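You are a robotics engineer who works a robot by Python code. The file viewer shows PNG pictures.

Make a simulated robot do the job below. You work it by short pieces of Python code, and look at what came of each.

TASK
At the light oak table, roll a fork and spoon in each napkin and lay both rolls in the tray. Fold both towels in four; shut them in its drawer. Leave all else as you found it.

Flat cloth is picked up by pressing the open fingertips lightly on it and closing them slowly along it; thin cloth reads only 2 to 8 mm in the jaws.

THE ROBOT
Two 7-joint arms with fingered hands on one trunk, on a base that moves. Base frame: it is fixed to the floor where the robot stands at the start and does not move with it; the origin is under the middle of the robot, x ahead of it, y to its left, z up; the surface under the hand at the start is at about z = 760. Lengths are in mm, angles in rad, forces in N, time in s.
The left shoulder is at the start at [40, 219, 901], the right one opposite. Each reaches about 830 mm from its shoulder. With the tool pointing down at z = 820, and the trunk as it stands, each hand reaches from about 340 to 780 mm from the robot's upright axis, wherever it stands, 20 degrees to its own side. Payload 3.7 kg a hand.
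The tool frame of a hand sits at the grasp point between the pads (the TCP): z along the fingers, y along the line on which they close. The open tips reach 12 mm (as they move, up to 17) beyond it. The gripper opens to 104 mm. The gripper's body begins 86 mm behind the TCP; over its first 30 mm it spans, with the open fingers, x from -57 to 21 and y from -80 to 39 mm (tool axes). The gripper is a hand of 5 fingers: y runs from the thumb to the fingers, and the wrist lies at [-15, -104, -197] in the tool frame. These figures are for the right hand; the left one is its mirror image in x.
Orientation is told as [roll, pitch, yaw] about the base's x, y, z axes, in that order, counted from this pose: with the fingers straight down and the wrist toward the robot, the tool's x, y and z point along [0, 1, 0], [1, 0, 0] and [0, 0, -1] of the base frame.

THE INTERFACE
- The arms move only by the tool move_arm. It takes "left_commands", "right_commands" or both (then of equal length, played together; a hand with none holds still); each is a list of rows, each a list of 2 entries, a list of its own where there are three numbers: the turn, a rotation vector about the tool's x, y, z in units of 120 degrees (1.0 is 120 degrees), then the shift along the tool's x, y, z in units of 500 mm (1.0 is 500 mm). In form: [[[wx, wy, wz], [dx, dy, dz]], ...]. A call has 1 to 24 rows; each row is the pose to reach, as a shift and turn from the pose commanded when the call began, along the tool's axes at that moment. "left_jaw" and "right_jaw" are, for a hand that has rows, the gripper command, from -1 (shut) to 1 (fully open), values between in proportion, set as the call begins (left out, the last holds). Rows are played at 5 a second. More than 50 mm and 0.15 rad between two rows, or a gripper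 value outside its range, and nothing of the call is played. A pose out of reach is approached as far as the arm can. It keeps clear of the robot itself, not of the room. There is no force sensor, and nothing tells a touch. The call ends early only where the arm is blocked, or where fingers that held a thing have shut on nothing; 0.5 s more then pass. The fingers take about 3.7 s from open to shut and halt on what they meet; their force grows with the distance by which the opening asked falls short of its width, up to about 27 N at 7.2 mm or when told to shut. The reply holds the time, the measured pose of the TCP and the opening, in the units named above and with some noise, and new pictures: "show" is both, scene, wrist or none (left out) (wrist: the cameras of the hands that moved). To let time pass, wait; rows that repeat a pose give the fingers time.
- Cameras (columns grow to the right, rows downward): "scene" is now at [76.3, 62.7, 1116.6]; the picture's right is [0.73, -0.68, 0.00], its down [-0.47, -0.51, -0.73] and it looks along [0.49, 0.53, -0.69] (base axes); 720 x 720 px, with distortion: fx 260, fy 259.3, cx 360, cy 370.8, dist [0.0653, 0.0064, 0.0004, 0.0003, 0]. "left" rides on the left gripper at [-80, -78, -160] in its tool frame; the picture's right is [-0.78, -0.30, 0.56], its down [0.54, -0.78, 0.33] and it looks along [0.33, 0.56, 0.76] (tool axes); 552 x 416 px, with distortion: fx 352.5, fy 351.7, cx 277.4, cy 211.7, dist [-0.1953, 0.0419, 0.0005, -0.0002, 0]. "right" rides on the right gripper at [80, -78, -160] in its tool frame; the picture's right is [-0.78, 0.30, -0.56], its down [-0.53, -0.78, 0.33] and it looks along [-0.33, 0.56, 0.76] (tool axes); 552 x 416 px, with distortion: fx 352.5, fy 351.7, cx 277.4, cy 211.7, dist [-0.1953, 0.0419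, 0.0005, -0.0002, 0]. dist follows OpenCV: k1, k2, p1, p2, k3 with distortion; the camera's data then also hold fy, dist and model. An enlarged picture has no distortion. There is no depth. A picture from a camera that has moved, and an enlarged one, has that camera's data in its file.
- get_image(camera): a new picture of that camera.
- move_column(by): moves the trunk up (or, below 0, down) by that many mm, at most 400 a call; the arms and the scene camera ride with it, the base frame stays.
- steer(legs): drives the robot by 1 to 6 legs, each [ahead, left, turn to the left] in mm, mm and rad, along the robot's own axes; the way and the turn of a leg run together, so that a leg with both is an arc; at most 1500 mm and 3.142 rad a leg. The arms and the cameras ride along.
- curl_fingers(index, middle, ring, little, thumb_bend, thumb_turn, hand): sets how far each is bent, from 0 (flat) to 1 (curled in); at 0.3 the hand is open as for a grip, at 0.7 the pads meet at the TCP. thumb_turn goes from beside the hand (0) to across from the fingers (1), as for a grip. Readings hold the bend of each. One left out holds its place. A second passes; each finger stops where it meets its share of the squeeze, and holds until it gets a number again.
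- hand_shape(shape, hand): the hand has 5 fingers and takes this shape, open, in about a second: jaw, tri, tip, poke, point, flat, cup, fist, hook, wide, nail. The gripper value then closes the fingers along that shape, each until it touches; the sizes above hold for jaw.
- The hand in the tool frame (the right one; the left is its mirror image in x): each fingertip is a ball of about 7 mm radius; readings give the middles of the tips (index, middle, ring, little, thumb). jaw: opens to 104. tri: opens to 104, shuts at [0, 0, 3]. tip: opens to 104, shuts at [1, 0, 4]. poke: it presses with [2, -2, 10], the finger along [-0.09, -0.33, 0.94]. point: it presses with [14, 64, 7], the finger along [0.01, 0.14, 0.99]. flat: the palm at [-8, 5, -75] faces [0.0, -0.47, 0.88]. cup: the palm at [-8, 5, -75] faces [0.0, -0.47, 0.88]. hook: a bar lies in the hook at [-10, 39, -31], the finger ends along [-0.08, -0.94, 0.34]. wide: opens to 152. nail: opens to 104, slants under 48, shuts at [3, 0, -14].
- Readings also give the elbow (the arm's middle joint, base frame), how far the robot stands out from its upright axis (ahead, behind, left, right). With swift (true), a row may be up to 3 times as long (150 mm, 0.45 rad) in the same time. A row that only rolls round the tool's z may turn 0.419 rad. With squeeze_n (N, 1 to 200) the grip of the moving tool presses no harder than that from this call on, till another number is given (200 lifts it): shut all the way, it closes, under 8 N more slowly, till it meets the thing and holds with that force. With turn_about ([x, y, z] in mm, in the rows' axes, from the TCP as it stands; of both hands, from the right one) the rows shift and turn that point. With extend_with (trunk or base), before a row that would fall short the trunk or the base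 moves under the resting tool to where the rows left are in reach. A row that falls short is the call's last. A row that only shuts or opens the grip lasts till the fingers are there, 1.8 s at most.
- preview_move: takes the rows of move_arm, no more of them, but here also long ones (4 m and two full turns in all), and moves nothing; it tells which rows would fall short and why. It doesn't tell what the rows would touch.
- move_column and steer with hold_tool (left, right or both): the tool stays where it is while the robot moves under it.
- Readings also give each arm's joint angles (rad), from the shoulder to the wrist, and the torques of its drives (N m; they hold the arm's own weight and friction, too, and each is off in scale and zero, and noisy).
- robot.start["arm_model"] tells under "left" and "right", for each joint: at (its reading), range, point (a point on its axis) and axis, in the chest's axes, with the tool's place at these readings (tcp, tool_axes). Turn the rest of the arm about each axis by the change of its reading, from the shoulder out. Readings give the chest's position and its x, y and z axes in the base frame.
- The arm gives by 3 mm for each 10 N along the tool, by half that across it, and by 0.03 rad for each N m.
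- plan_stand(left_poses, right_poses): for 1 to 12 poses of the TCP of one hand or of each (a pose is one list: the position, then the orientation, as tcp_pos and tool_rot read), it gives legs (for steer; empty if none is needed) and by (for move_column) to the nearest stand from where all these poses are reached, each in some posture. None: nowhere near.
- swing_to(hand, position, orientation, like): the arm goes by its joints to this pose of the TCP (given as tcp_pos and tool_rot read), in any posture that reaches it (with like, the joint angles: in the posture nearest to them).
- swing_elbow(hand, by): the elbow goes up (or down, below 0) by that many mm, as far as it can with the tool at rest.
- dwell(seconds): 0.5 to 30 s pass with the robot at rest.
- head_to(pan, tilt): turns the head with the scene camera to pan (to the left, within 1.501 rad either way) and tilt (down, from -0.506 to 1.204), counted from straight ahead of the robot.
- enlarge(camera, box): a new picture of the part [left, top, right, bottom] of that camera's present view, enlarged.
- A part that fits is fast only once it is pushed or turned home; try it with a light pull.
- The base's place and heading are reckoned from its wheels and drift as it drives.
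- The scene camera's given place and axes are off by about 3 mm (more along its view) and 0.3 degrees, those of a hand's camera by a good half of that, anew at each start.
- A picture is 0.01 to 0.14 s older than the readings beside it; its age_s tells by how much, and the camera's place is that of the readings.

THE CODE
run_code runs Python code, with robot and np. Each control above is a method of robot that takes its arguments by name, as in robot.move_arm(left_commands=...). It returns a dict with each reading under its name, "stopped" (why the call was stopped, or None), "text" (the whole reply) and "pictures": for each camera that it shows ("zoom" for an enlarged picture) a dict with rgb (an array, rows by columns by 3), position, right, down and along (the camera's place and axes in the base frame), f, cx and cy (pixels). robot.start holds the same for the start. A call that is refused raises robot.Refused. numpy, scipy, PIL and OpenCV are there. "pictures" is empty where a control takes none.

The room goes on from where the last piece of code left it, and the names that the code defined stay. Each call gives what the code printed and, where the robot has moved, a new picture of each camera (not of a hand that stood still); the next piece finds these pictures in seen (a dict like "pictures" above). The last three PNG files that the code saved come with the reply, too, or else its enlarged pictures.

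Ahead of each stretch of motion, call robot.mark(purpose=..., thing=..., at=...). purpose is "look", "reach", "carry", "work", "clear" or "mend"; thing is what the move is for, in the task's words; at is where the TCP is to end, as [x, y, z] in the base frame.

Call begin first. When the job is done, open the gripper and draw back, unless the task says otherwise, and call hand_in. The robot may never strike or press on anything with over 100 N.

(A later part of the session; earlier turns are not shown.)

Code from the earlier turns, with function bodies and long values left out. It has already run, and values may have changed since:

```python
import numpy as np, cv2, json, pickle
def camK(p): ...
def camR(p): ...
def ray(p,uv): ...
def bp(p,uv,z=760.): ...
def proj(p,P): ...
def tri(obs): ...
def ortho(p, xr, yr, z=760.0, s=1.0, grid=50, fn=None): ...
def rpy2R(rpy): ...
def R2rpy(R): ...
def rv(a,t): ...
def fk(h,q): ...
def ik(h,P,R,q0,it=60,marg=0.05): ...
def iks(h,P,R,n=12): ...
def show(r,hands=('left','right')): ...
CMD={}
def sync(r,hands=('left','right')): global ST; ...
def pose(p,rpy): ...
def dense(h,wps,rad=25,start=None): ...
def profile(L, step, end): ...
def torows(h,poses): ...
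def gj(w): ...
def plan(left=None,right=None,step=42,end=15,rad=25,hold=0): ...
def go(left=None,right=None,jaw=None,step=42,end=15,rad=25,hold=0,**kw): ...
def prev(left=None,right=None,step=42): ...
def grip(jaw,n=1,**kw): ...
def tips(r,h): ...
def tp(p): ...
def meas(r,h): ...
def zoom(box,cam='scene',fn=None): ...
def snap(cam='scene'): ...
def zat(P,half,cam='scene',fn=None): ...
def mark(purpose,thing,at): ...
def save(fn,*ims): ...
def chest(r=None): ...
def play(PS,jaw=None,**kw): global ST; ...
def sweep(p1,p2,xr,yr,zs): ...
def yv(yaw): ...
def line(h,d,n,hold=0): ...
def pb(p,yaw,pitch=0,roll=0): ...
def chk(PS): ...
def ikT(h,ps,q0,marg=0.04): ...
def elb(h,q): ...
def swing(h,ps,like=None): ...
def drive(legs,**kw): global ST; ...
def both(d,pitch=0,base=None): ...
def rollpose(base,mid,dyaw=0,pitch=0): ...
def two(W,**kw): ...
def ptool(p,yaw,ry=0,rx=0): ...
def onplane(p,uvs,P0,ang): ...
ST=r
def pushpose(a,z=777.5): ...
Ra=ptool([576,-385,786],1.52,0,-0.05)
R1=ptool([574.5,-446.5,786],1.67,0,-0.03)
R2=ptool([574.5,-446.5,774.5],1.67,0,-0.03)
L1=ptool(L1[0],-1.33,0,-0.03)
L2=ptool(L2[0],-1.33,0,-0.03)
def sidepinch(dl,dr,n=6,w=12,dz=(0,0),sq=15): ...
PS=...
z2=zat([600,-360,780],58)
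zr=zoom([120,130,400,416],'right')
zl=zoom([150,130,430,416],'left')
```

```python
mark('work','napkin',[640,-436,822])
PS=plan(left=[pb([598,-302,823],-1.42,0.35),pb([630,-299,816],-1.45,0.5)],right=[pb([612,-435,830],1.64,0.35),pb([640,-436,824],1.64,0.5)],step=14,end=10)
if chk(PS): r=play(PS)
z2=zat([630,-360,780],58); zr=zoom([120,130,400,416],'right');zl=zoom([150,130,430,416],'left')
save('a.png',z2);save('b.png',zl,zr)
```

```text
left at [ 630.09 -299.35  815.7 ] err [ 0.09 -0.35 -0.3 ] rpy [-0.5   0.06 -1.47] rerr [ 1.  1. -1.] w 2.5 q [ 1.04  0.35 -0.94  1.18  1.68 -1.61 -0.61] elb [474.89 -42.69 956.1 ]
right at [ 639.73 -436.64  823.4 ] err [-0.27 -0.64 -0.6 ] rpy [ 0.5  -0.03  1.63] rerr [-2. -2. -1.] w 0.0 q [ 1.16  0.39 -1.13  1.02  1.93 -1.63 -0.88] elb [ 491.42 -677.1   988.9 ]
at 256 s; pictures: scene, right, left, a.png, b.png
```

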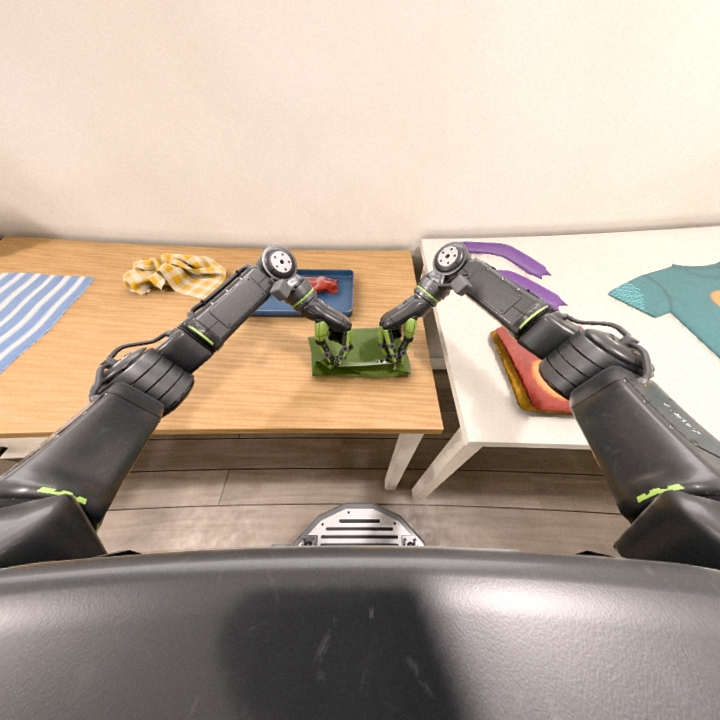

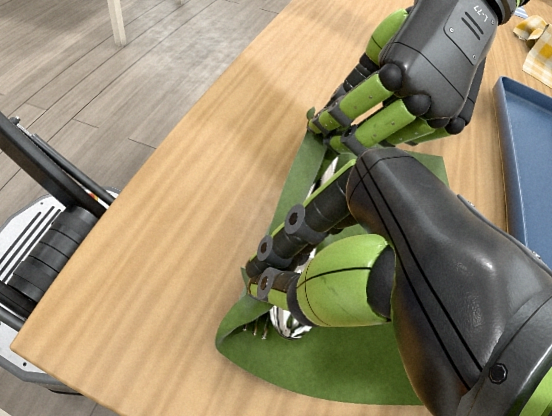

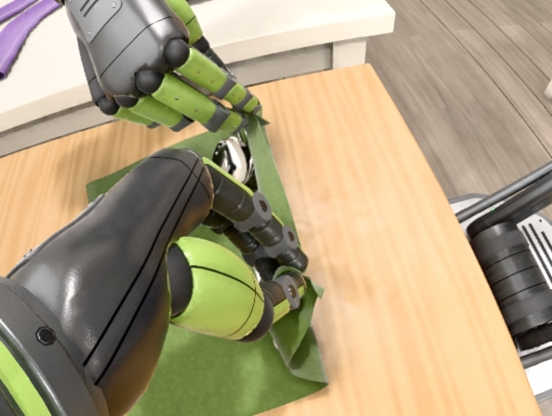

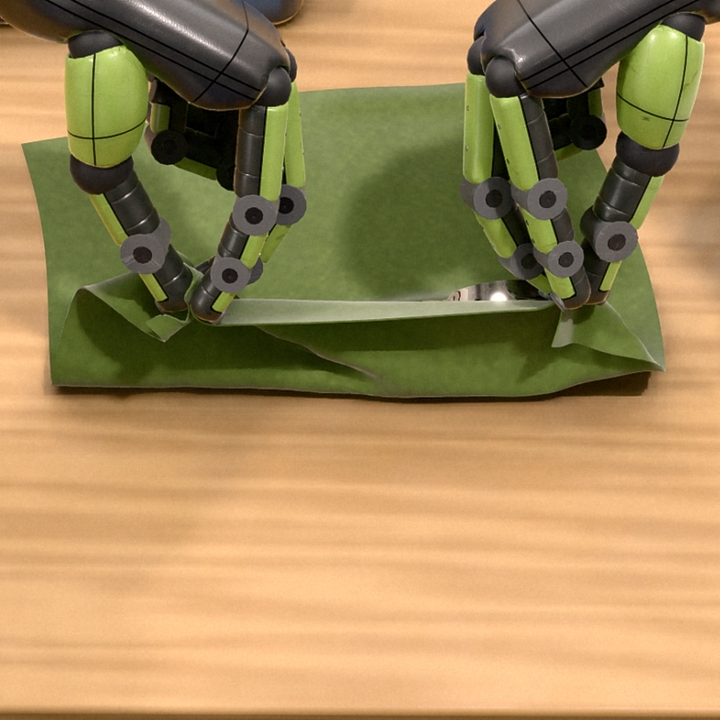

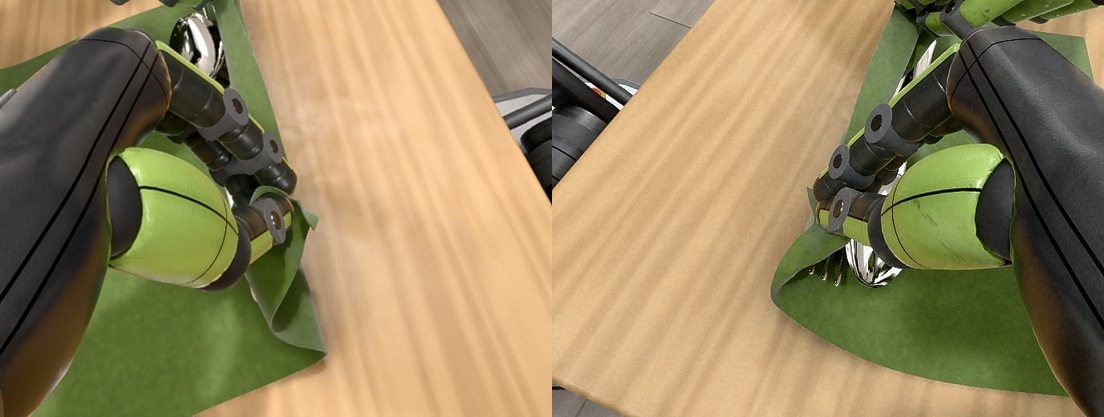

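```python
print('bowl tip',bp(zr,[(322,287)],775),'bowl sides',bp(zr,[(294,255),(348,262)],775),'tines',bp(zr,[(258,274),(286,285)],782))
print('bowl far rim scene',bp(z2,[(500,281)],777),'fold',bp(z2,[(52,385),(400,397),(665,372)],768))
print('spoon tail',bp(zr,[(382,42)],768))
save('b.png',ortho(z2,(560,840),(-510,-200),z=767,s=2.4,grid=20))
```

```text
bowl tip [[ 665.45 -449.95  775.  ]] bowl sides [[ 647.5  -440.91  775.  ]
 [ 673.53 -433.6   775.  ]] tines [[ 635.44 -458.13  782.  ]
 [ 649.25 -457.7   782.  ]]
bowl far rim scene [[ 674.63 -417.29  777.  ]] fold [[ 628.08 -237.17  768.  ]
 [ 623.14 -375.83  768.  ]
 [ 635.82 -482.23  768.  ]]
spoon tail [[ 649.89 -270.77  768.  ]]
at 256 s; pictures: b.png
```

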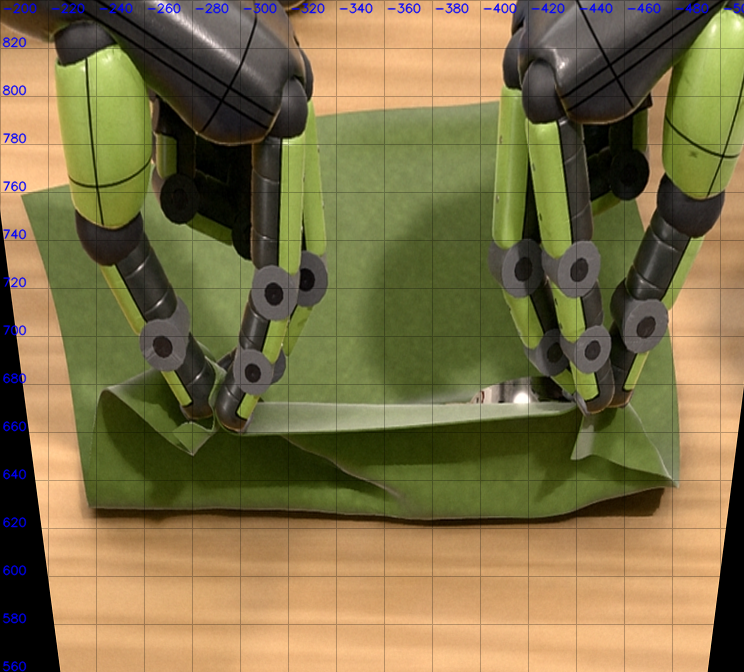

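```python
mark('work','napkin',[676,-437,797])
PS=plan(left=[pb([652,-298,803],-1.45,0.52),pb([672,-298,781],-1.45,0.5)],right=[pb([660,-437,814],1.62,0.5),pb([678,-438,798],1.6,0.48)],step=14,end=6)
if chk(PS): 
    r=play(PS)
    z2=zat([660,-360,780],55); zr=zoom([120,130,400,416],'right');zl=zoom([150,130,430,416],'left')
    save('a.png',z2);save('b.png',zl,zr)
```

```text
left at [ 672.34 -299.85  780.3 ] err [ 0.34 -1.85 -0.7 ] rpy [-0.5   0.06 -1.47] rerr [-1. -1. -0.] w 1.7 q [ 1.1   0.21 -0.95  0.79  1.64 -1.61 -0.84] elb [492.58 -87.69 968.1 ]
right at [ 678.4  -438.15  797.3 ] err [ 0.4  -0.15 -0.7 ] rpy [ 0.48 -0.02  1.6 ] rerr [ 6. -2.  3.] w 0.0 q [ 1.2   0.25 -1.14  0.69  1.87 -1.65 -1.05] elb [ 506.31 -635.97  996.  ]
at 257 s; pictures: scene, right, left, a.png, b.png
```

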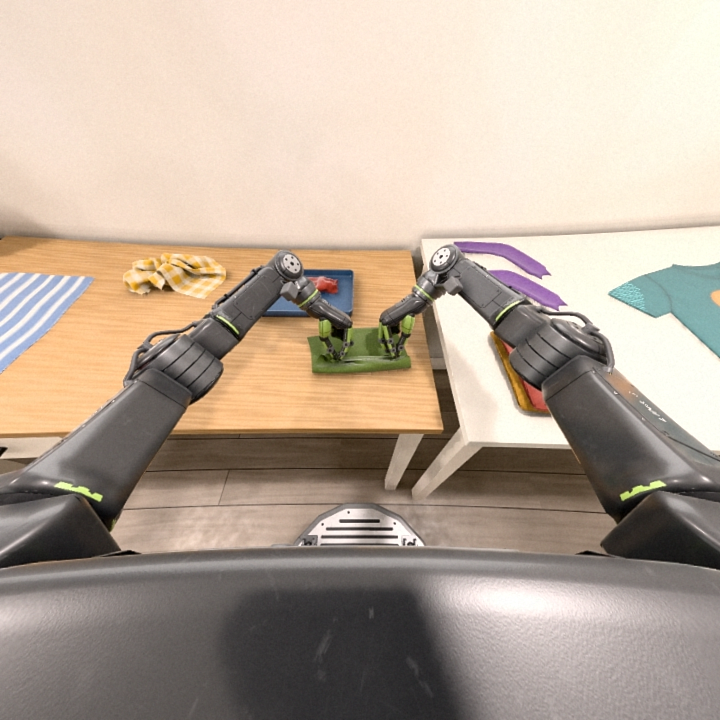

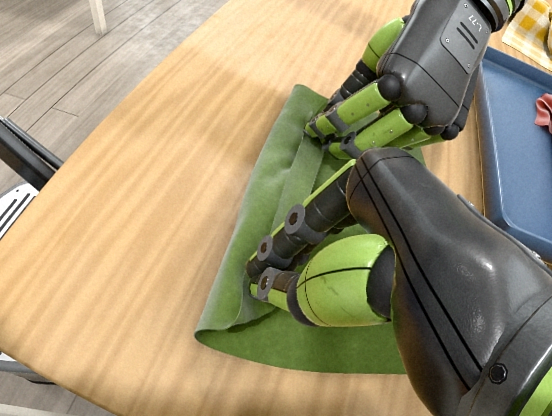

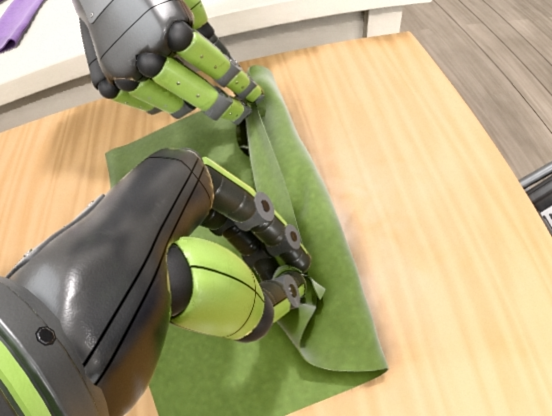

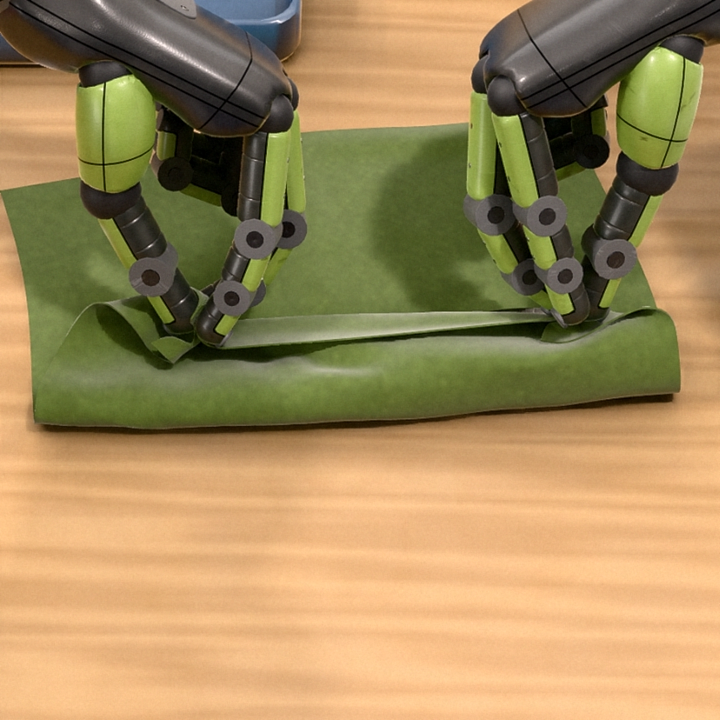

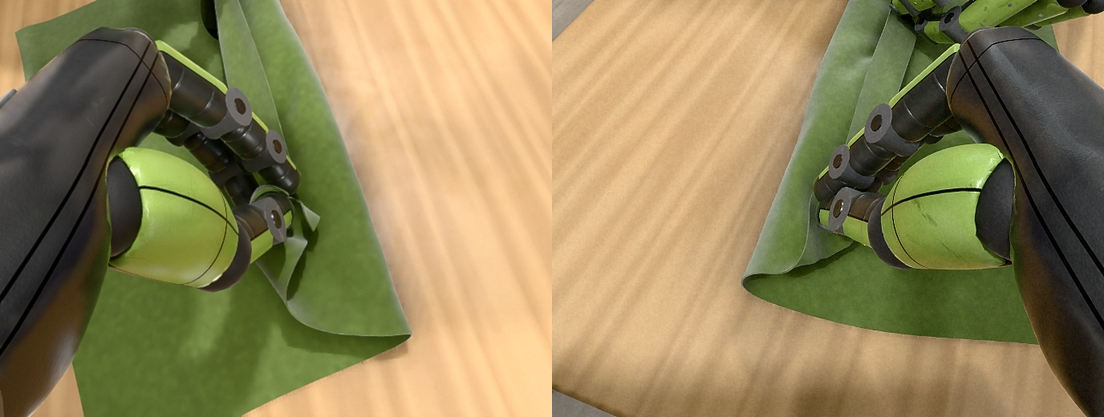

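```python
mark('clear','napkin',[700,-450,825])
PS={'left':[pb([673,-293,781],-1.45,0.5),pb([675,-288,781],-1.45,0.5),pb([679,-284,782],-1.45,0.47),pb([688,-280,787],-1.45,0.4),pb([694,-274,798],-1.45,0.3),pb([692,-268,812],-1.42,0.17),pb([684,-262,820],-1.38,0.05),pb([680,-260,822],-1.36,0.0)],
    'right':[pb([679,-443,798],1.6,0.48),pb([681,-448,798],1.6,0.47),pb([685,-452,798],1.6,0.44),pb([694,-452,800],1.6,0.37),pb([702,-448,808],1.6,0.27),pb([705,-440,818],1.6,0.15),pb([705,-430,825],1.6,0.04),pb([705,-425,827],1.6,0.0)]}
if chk(PS):
    r=play(PS,jaw={'left':48,'right':48},squeeze_n=200)
    z2=zat([700,-350,770],60)
    save('a.png',z2,ortho(z2,(560,860),(-510,-190),z=767,s=2.4,grid=20))
```

```text
left at [ 679.74 -260.91  821.1 ] err [-0.26 -0.91 -0.9 ] rpy [ 0.    0.   -1.36] rerr [2. 0. 0.] w 48.2 q [ 0.99  0.57 -0.93  1.52  1.44 -1.29 -0.64] elb [444.17  20.22 958.7 ]
right at [ 704.58 -425.78  826.2 ] err [-0.42 -0.78 -0.8 ] rpy [-0.   0.   1.6] rerr [ 0. -2. -2.] w 47.9 q [ 1.19  0.48 -1.16  1.27  1.69 -1.28 -0.95] elb [ 484.62 -704.62 1002.1 ]
at 260 s; pictures: scene, right, left, a.png
```

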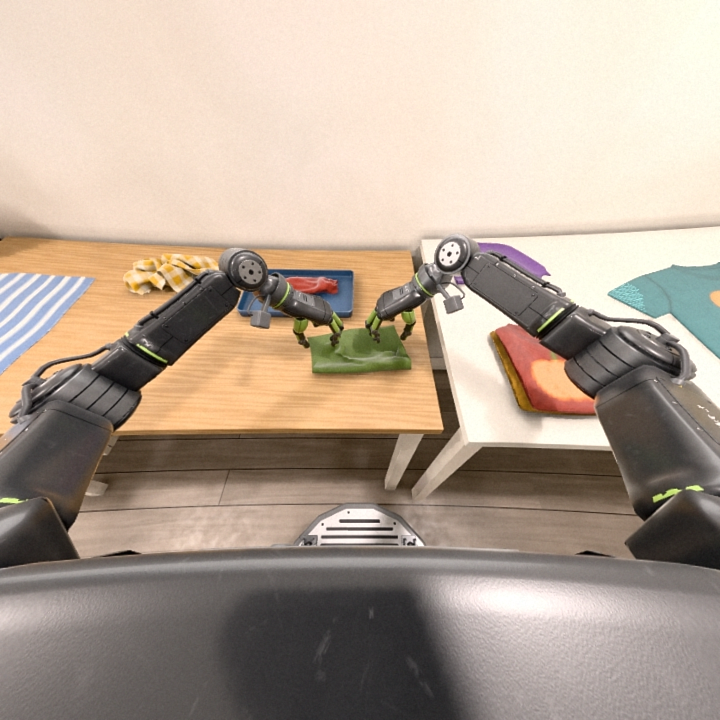

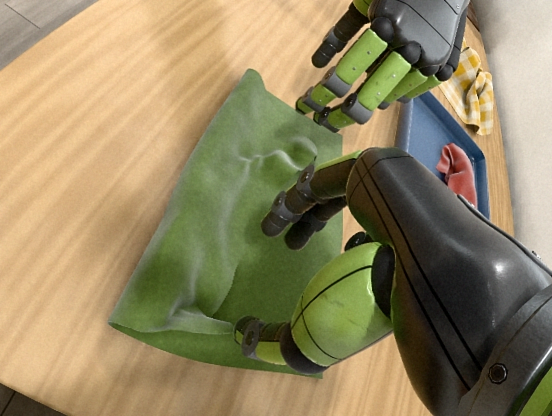

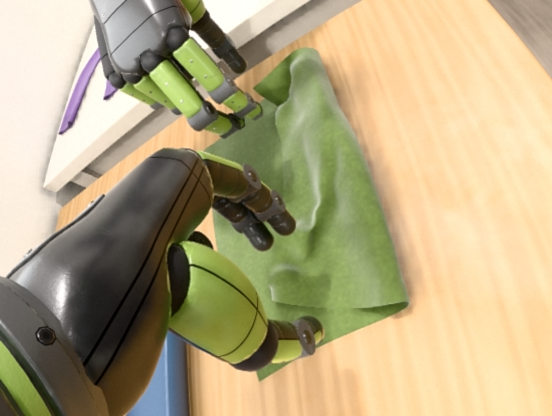

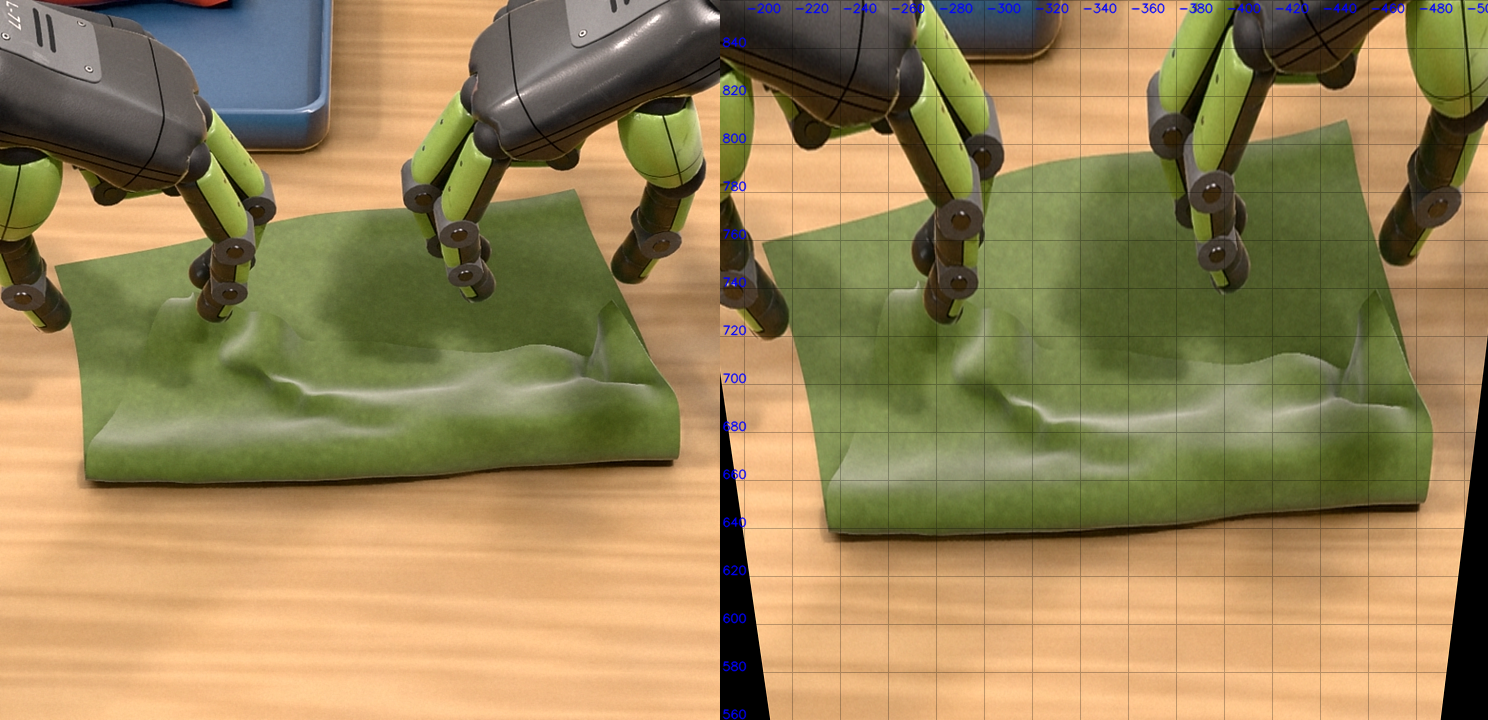

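```python
mark('reach','napkin',[787,-412,774])
r=drive([[70,0,0]]); sync(ST)
z2=zat([720,-350,770],65)
o=ortho(z2,(580,880),(-510,-190),z=767,s=2.4,grid=20)
save('a.png',z2,o)
print(meas(ST,'left')[0],meas(ST,'right')[0])
```

```text
None base [ 236.46 -359.41    0.  ] hd 0.004999999999999977 chest [ 242.07 -356.87 1100.6 ] {'left': array([ 0.17,  5.18, -0.9 ]), 'right': array([ 0.23,  5.37, -0.7 ])} 48.2 47.9
[ 748.53 -260.1   821.1 ] [ 773.27 -424.96  826.3 ]
at 261 s; pictures: scene, right, left, a.png
```

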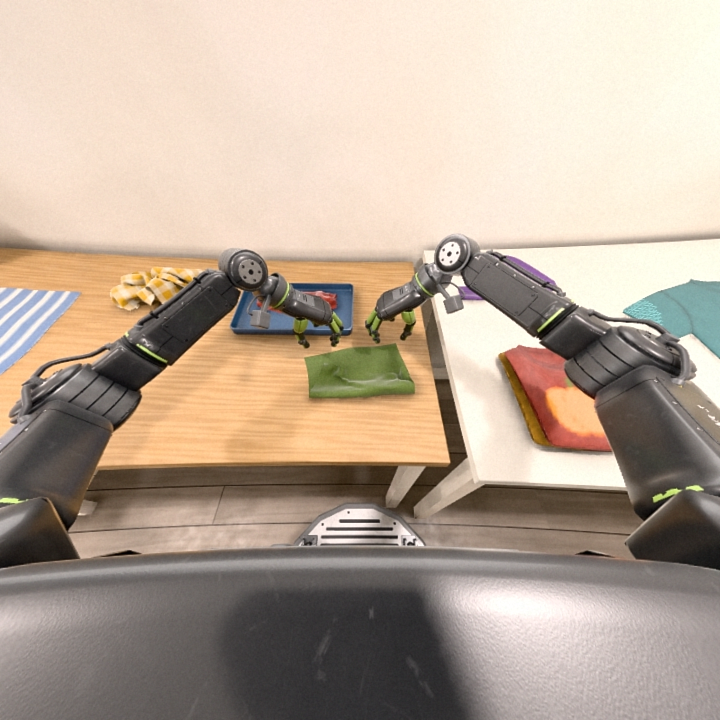

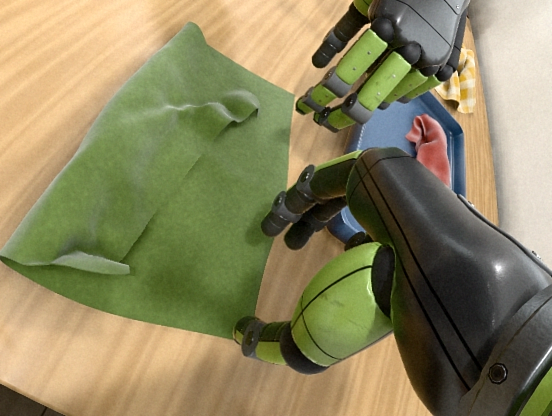

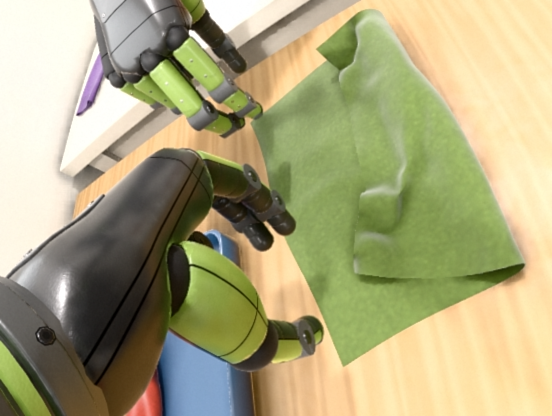

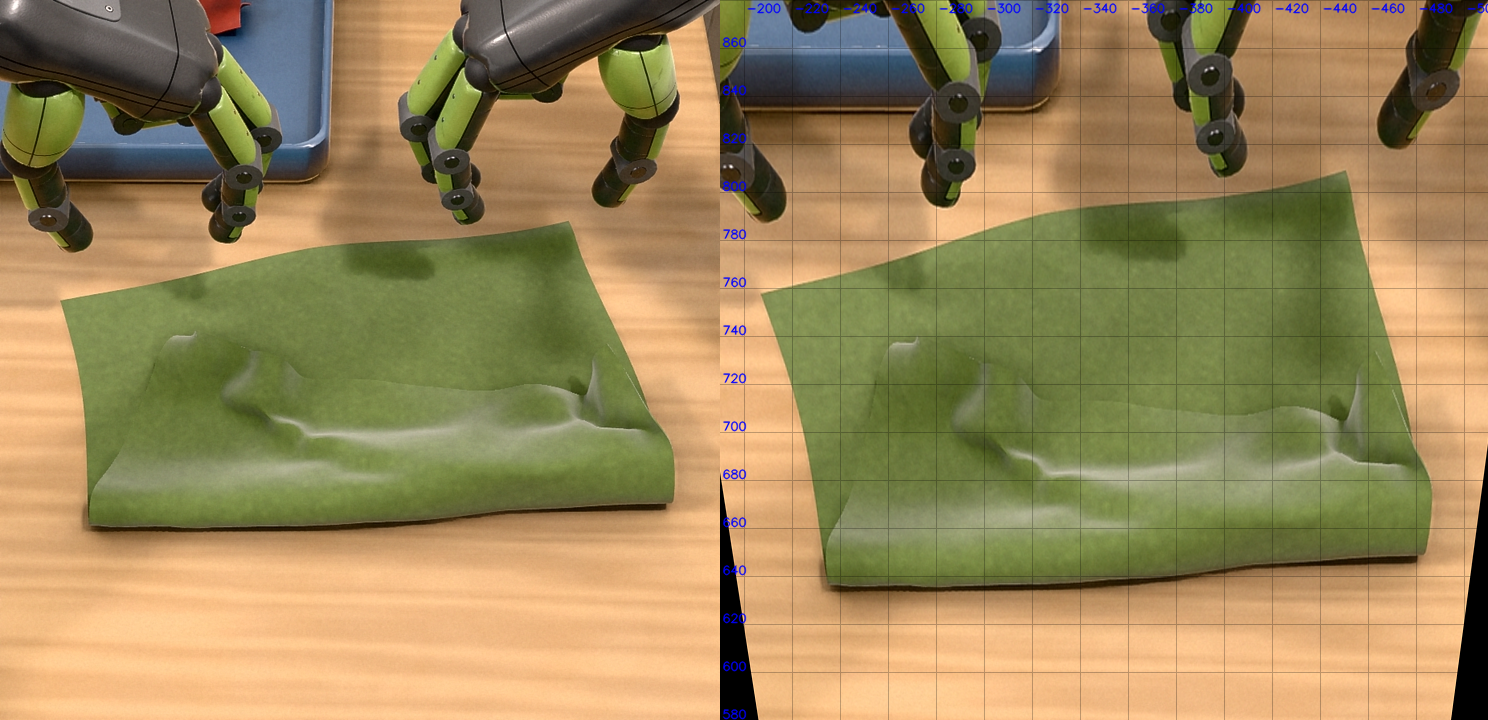

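```python
pl=snap('left');pr=snap('right')
print('left-told corner',bp(pl,[(343,365),(300,275),(357,273)],758),'right-told',bp(pr,[(253,339),(268,255)],763))
L2=ptool([750,-254,768.5],-1.32,0,-0.03);R2=ptool([786,-412,773.5],1.75,0,-0.03)
up=lambda P,dz:(P[0]+np.array([0,0,dz]),P[1])
PS=plan(left=[up(L2,18),L2],right=[up(R2,18),R2],step=20,end=4,rad=10)
if chk(PS): r=play(PS,jaw={'left':46,'right':46})
print(tips(ST,'left'));print(tips(ST,'right'))
zr=zoom([120,130,400,416],'right');zl=zoom([150,130,430,416],'left')
save('b.png',zl,zr)
```

```text
left-told corner [[ 751.9  -211.72  758.  ]
 [ 772.69 -280.91  758.  ]
 [ 728.98 -269.18  758.  ]] right-told [[ 809.35 -442.12  763.  ]
 [ 795.72 -378.25  763.  ]]
left at [ 750.03 -253.74  768.9 ] err [0.03 0.26 0.4 ] rpy [-0.   -0.03 -1.32] rerr [-0.  1. -3.] w 45.6 q [ 0.88  0.57 -0.92  1.48  1.41 -1.18 -0.72] elb [496.05  22.9  935.1 ]
right at [ 786.15 -411.63  775.2 ] err [0.15 0.37 1.7 ] rpy [ 0.   -0.03  1.75] rerr [-2. -0. -0.] w 46.5 q [ 1.15  0.34 -1.15  0.98  1.73 -1.32 -1.26] elb [ 563.26 -661.07  982.9 ]
[[ 748.18 -285.57  766.12]
 [ 766.69 -280.48  765.69]
 [ 772.08 -239.97  823.66]
 [ 782.42 -235.16  830.99]
 [ 742.52 -223.25  765.26]]
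[[ 772.09 -383.4   772.65]
 [ 789.91 -380.78  772.53]
 [ 812.56 -415.45  831.08]
 [ 823.81 -415.32  837.43]
 [ 790.88 -442.79  771.22]]
at 263 s; pictures: scene, right, left, b.png
```

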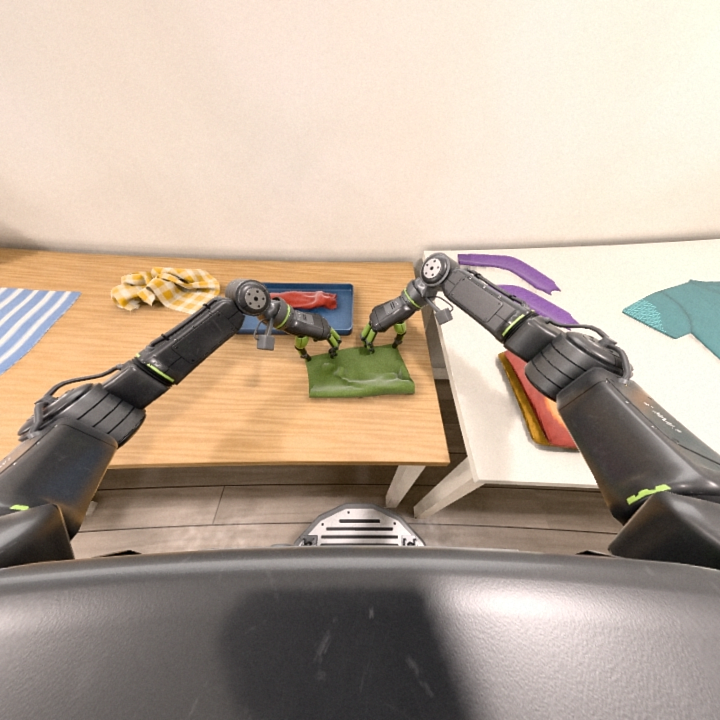

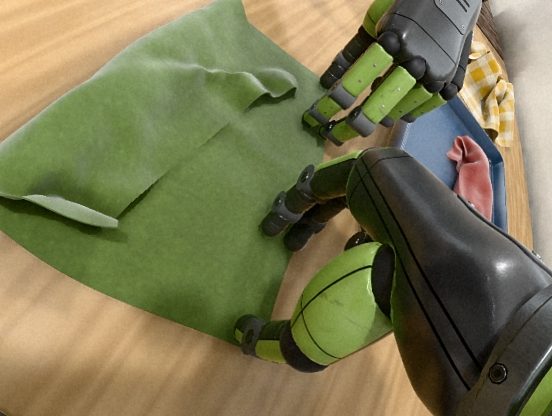

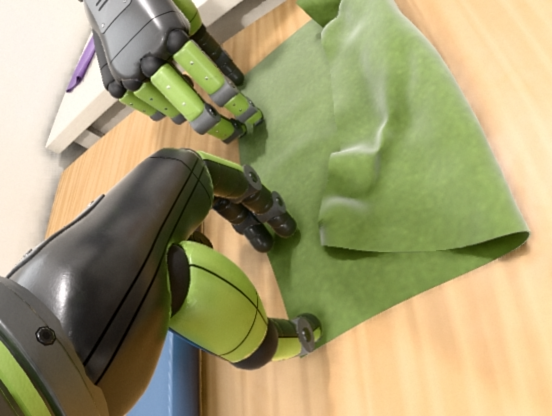

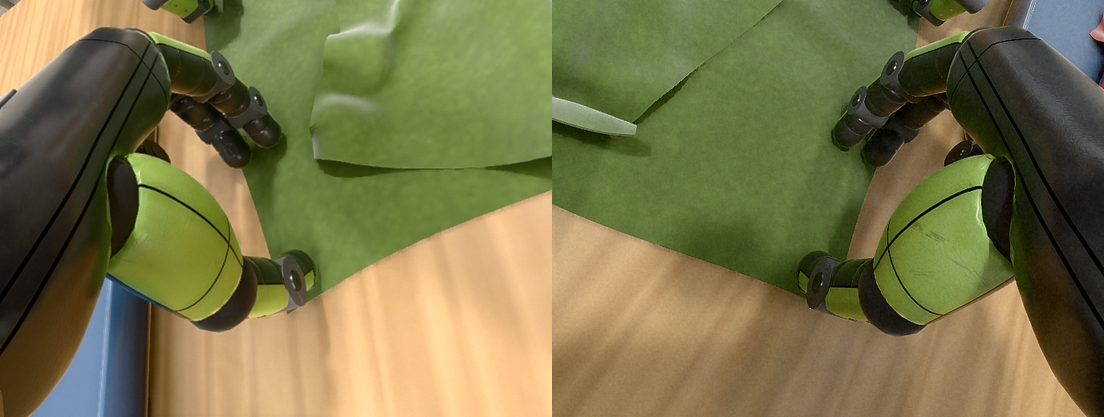

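```python
mark('work','napkin',[784,-397,773])
r=sidepinch(15,14,dz=(-1.3,-0.3))
zr=zoom([120,130,400,416],'right');zl=zoom([150,130,430,416],'left')
z2=zat([740,-340,770],55)
save('a.png',z2);save('b.png',zl,zr)
```

```text
left at [ 753.72 -268.4   767.2 ] err [-0.    0.13  0.  ] rpy [-0.   -0.03 -1.32] rerr [-0.  1. -3.] w 7.8 q [ 0.89  0.54 -0.93  1.46  1.39 -1.17 -0.7 ] elb [501.51  12.24 934.1 ]
right at [ 783.82 -398.07  773.6 ] err [0.32 0.15 0.4 ] rpy [ 0.   -0.03  1.75] rerr [-0.  2.  0.] w 8.1 q [ 1.14  0.31 -1.15  0.99  1.72 -1.31 -1.24] elb [ 564.34 -654.15  981.  ]
at 265 s; pictures: scene, right, left, a.png, b.png
```

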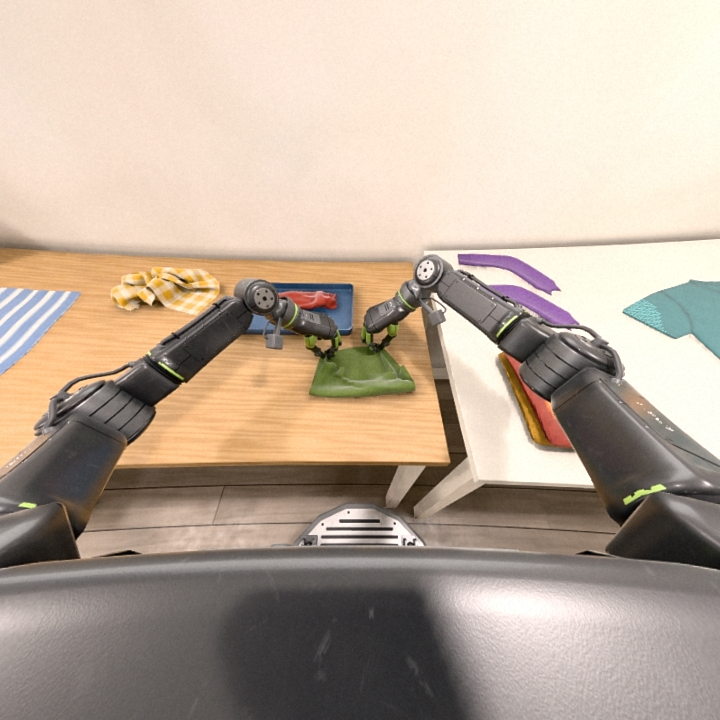

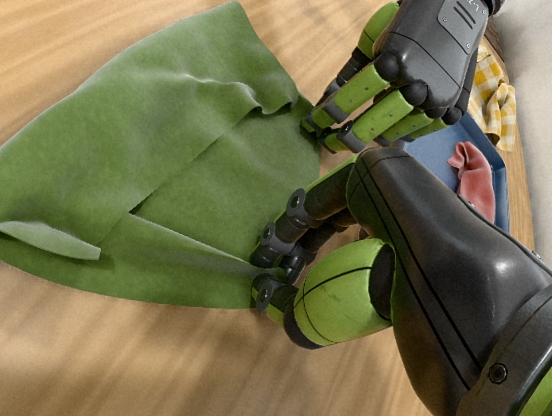

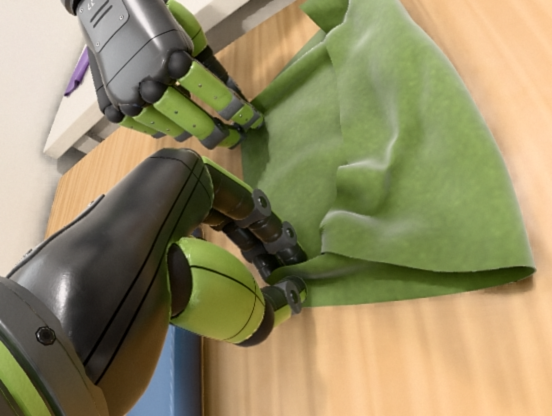

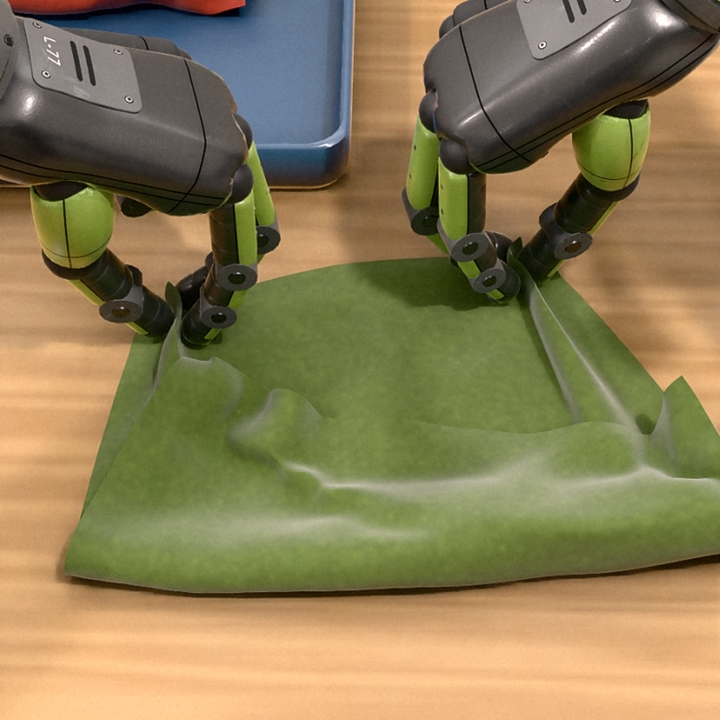

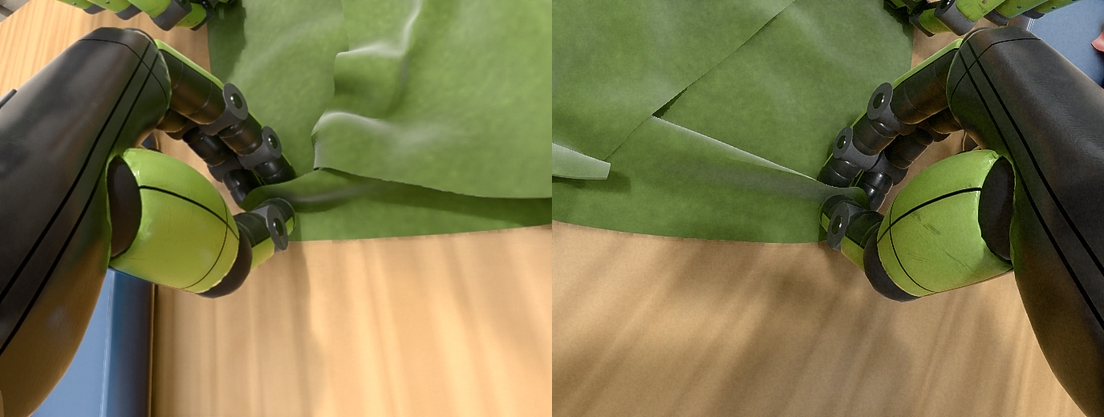

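```python
r=grip({'left':0,'right':0},squeeze_n=15)
mark('work','napkin',[620,-420,787])
PS=plan(left=[pb([745,-269,795],-1.34,-0.05),pb([700,-274,836],-1.38,-0.25),pb([645,-280,832],-1.42,-0.42),pb([612,-284,802],-1.45,-0.5),pb([598,-286,778],-1.45,-0.5)],
        right=[pb([775,-399,801],1.74,-0.05),pb([727,-406,845],1.70,-0.25),pb([668,-413,841],1.68,-0.42),pb([633,-418,811],1.66,-0.5),pb([618,-420,786],1.66,-0.5)],step=24,end=8)
print(len(PS['left']))
if chk(PS):
    r=play(PS)
    zr=zoom([120,130,400,416],'right');zl=zoom([150,130,430,416],'left')
    z2=zat([640,-350,770],65)
    save('a.png',z2);save('b.png',zl,zr)
```

```text
left at [ 753.71 -268.5   767.1 ] err [-0.02  0.03 -0.1 ] rpy [-0.   -0.03 -1.32] rerr [-0.  1. -3.] w 4.2 q [ 0.89  0.54 -0.93  1.45  1.39 -1.17 -0.7 ] elb [501.51  12.24 934.1 ]
right at [ 783.82 -398.07  773.7 ] err [0.32 0.15 0.5 ] rpy [ 0.   -0.03  1.75] rerr [-0.  2.  0.] w 3.9 q [ 1.14  0.31 -1.15  0.99  1.72 -1.31 -1.24] elb [ 564.34 -654.15  981.  ]
12
left at [ 597.64 -285.99  778.1 ] err [-0.36  0.01  0.1 ] rpy [ 0.5  -0.06 -1.47] rerr [-1.  1. -0.] w 1.1 q [ 0.5   0.84 -1.02  2.35  0.6  -0.96 -0.33] elb [393.03  88.02 908.9 ]
right at [ 618.27 -419.78  786.3 ] err [0.27 0.22 0.3 ] rpy [-0.49  0.05  1.65] rerr [-5.  4.  2.] w 1.4 q [ 0.86  0.85 -1.28  2.25  0.84 -0.92 -0.45] elb [ 454.55 -801.17  960.  ]
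at 269 s; pictures: scene, right, left, a.png, b.png
```

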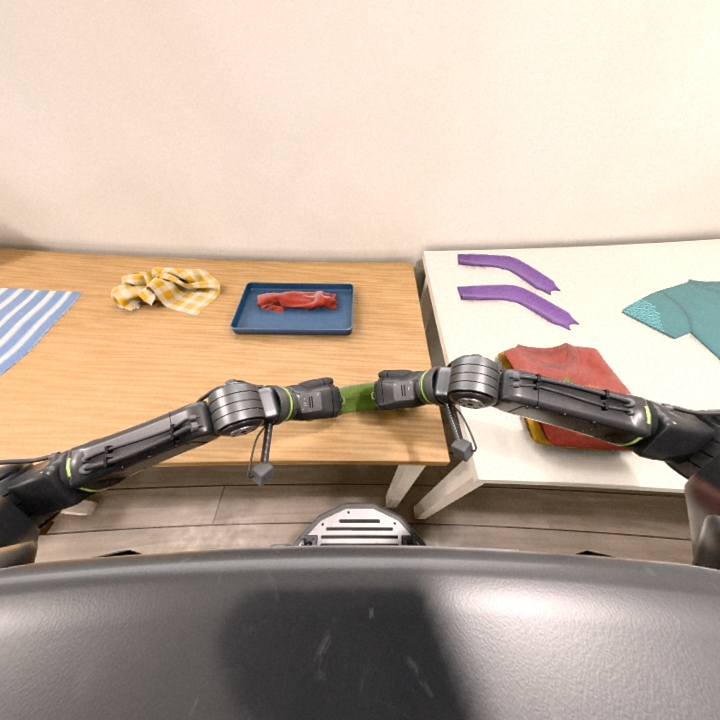

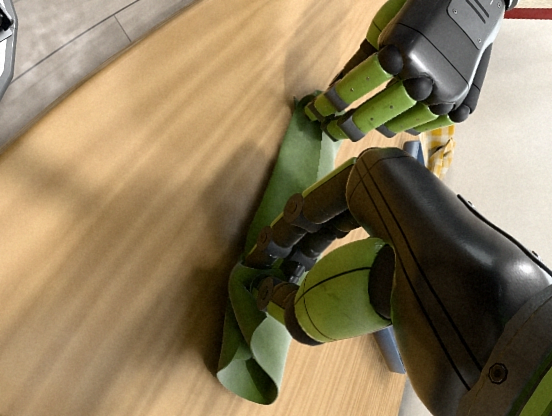

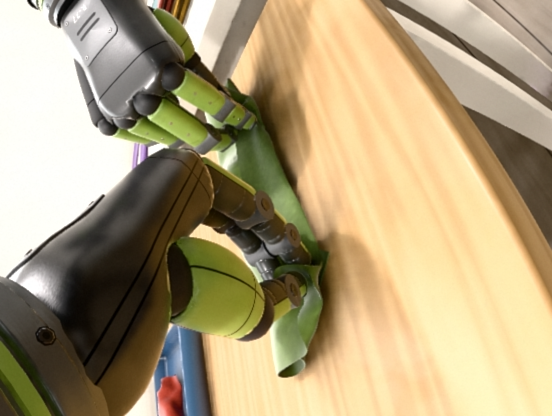

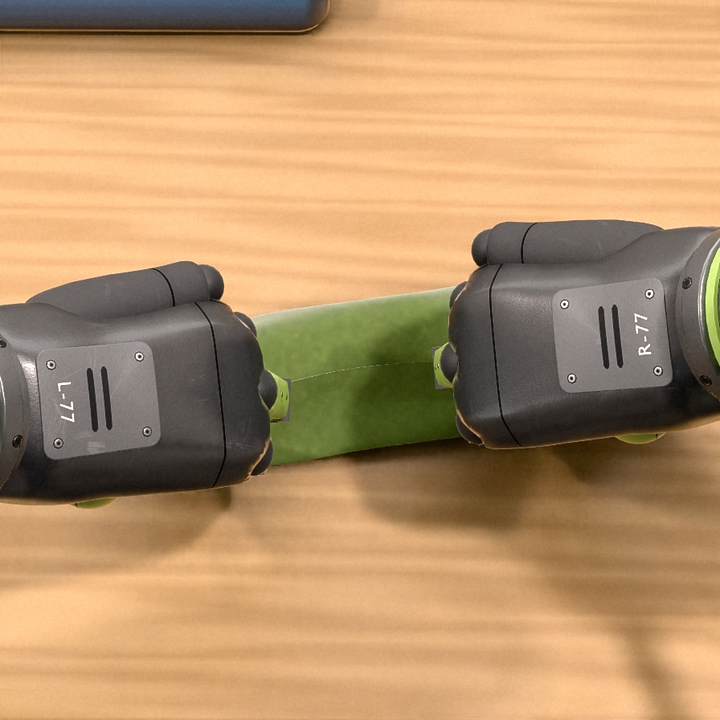

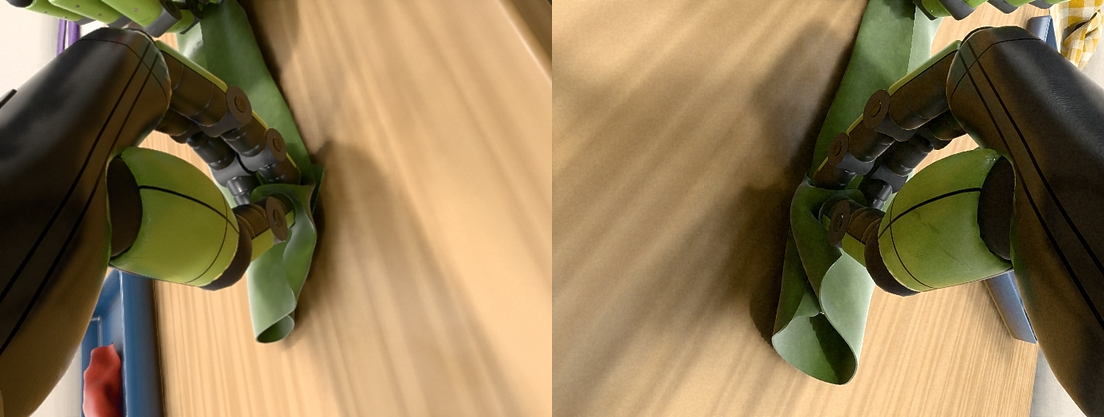

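```python
mark('clear','napkin',[600,-440,835])
PS={'left':[pb([597,-281,778],-1.45,-0.5),pb([595,-276,777],-1.45,-0.5),pb([590,-272,777],-1.45,-0.47),pb([580,-268,778],-1.45,-0.4),pb([570,-265,785],-1.43,-0.3),pb([567,-262,800],-1.36,-0.18),pb([576,-260,818],-1.24,-0.08),pb([590,-258,830],-1.11,-0.02),pb([600,-258,834],-1.0,0.0)],
    'right':[pb([617,-425,785],1.66,-0.5),pb([615,-430,784],1.66,-0.5),pb([610,-434,783],1.66,-0.47),pb([600,-438,783],1.66,-0.4),pb([590,-441,790],1.62,-0.3),pb([587,-444,805],1.54,-0.18),pb([595,-446,823],1.42,-0.08),pb([608,-448,835],1.29,-0.02),pb([618,-448,839],1.17,0.0)]}
if chk(PS):
    r=play(PS,jaw={'left':52,'right':52},squeeze_n=200)
    z2=zat([640,-355,770],65)
    save('a.png',z2,ortho(z2,(520,760),(-510,-200),z=775,s=2.6,grid=20))
```

```text
Traceback (most recent call last):
  File "code123", line 6, in <module>
    r=play(PS,jaw={'left':52,'right':52},squeeze_n=200)
  File "code8", line 31, in play
    r=robot.move_arm(**a);ST=r
Refused: row 7 steps farther than a row can; nothing moved
at 269 s; pictures: scene
```

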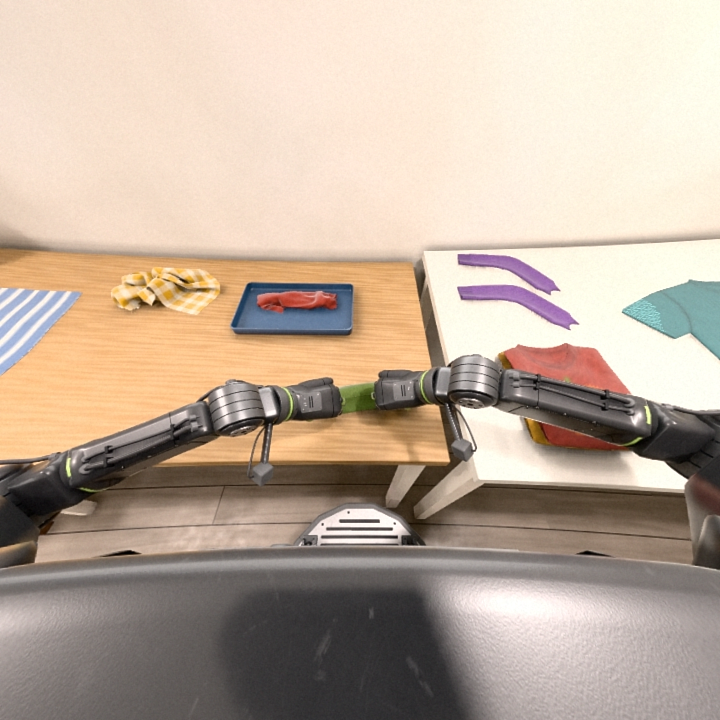

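```python
PS={'left':[pb([597,-281,778],-1.45,-0.5),pb([595,-276,777],-1.45,-0.5),pb([590,-272,777],-1.45,-0.47),pb([580,-268,778],-1.45,-0.4),pb([570,-265,785],-1.43,-0.3),pb([567,-262,800],-1.37,-0.18),pb([576,-260,818],-1.27,-0.08),pb([590,-258,830],-1.14,-0.02),pb([600,-258,834],-1.0,0.0)],
    'right':[pb([617,-425,785],1.66,-0.5),pb([615,-430,784],1.66,-0.5),pb([610,-434,783],1.66,-0.47),pb([600,-438,783],1.66,-0.4),pb([590,-441,790],1.62,-0.3),pb([587,-444,805],1.55,-0.18),pb([595,-446,823],1.45,-0.08),pb([608,-448,835],1.32,-0.02),pb([618,-448,839],1.18,0.0)]}
r=play(PS,jaw={'left':52,'right':52},squeeze_n=200)
z2=zat([640,-355,770],65)
save('a.png',z2,ortho(z2,(520,760),(-510,-200),z=775,s=2.6,grid=20))
```

```text
left at [ 599.82 -258.33  834.  ] err [-0.18 -0.33  0.  ] rpy [ 0. -0. -1.] rerr [-1. -3.  2.] w 51.8 q [ 0.72  0.84 -0.87  2.3   1.04 -1.27  0.18] elb [432.54  89.62 942.1 ]
right at [ 617.87 -447.7   838.9 ] err [-0.13  0.3  -0.1 ] rpy [-0.01  0.    1.18] rerr [-2. -5. -1.] w 52.4 q [ 1.02  0.9  -1.16  2.19  1.26 -1.08  0.02] elb [ 465.01 -812.94  998.  ]
at 272 s; pictures: scene, right, left, a.png
```

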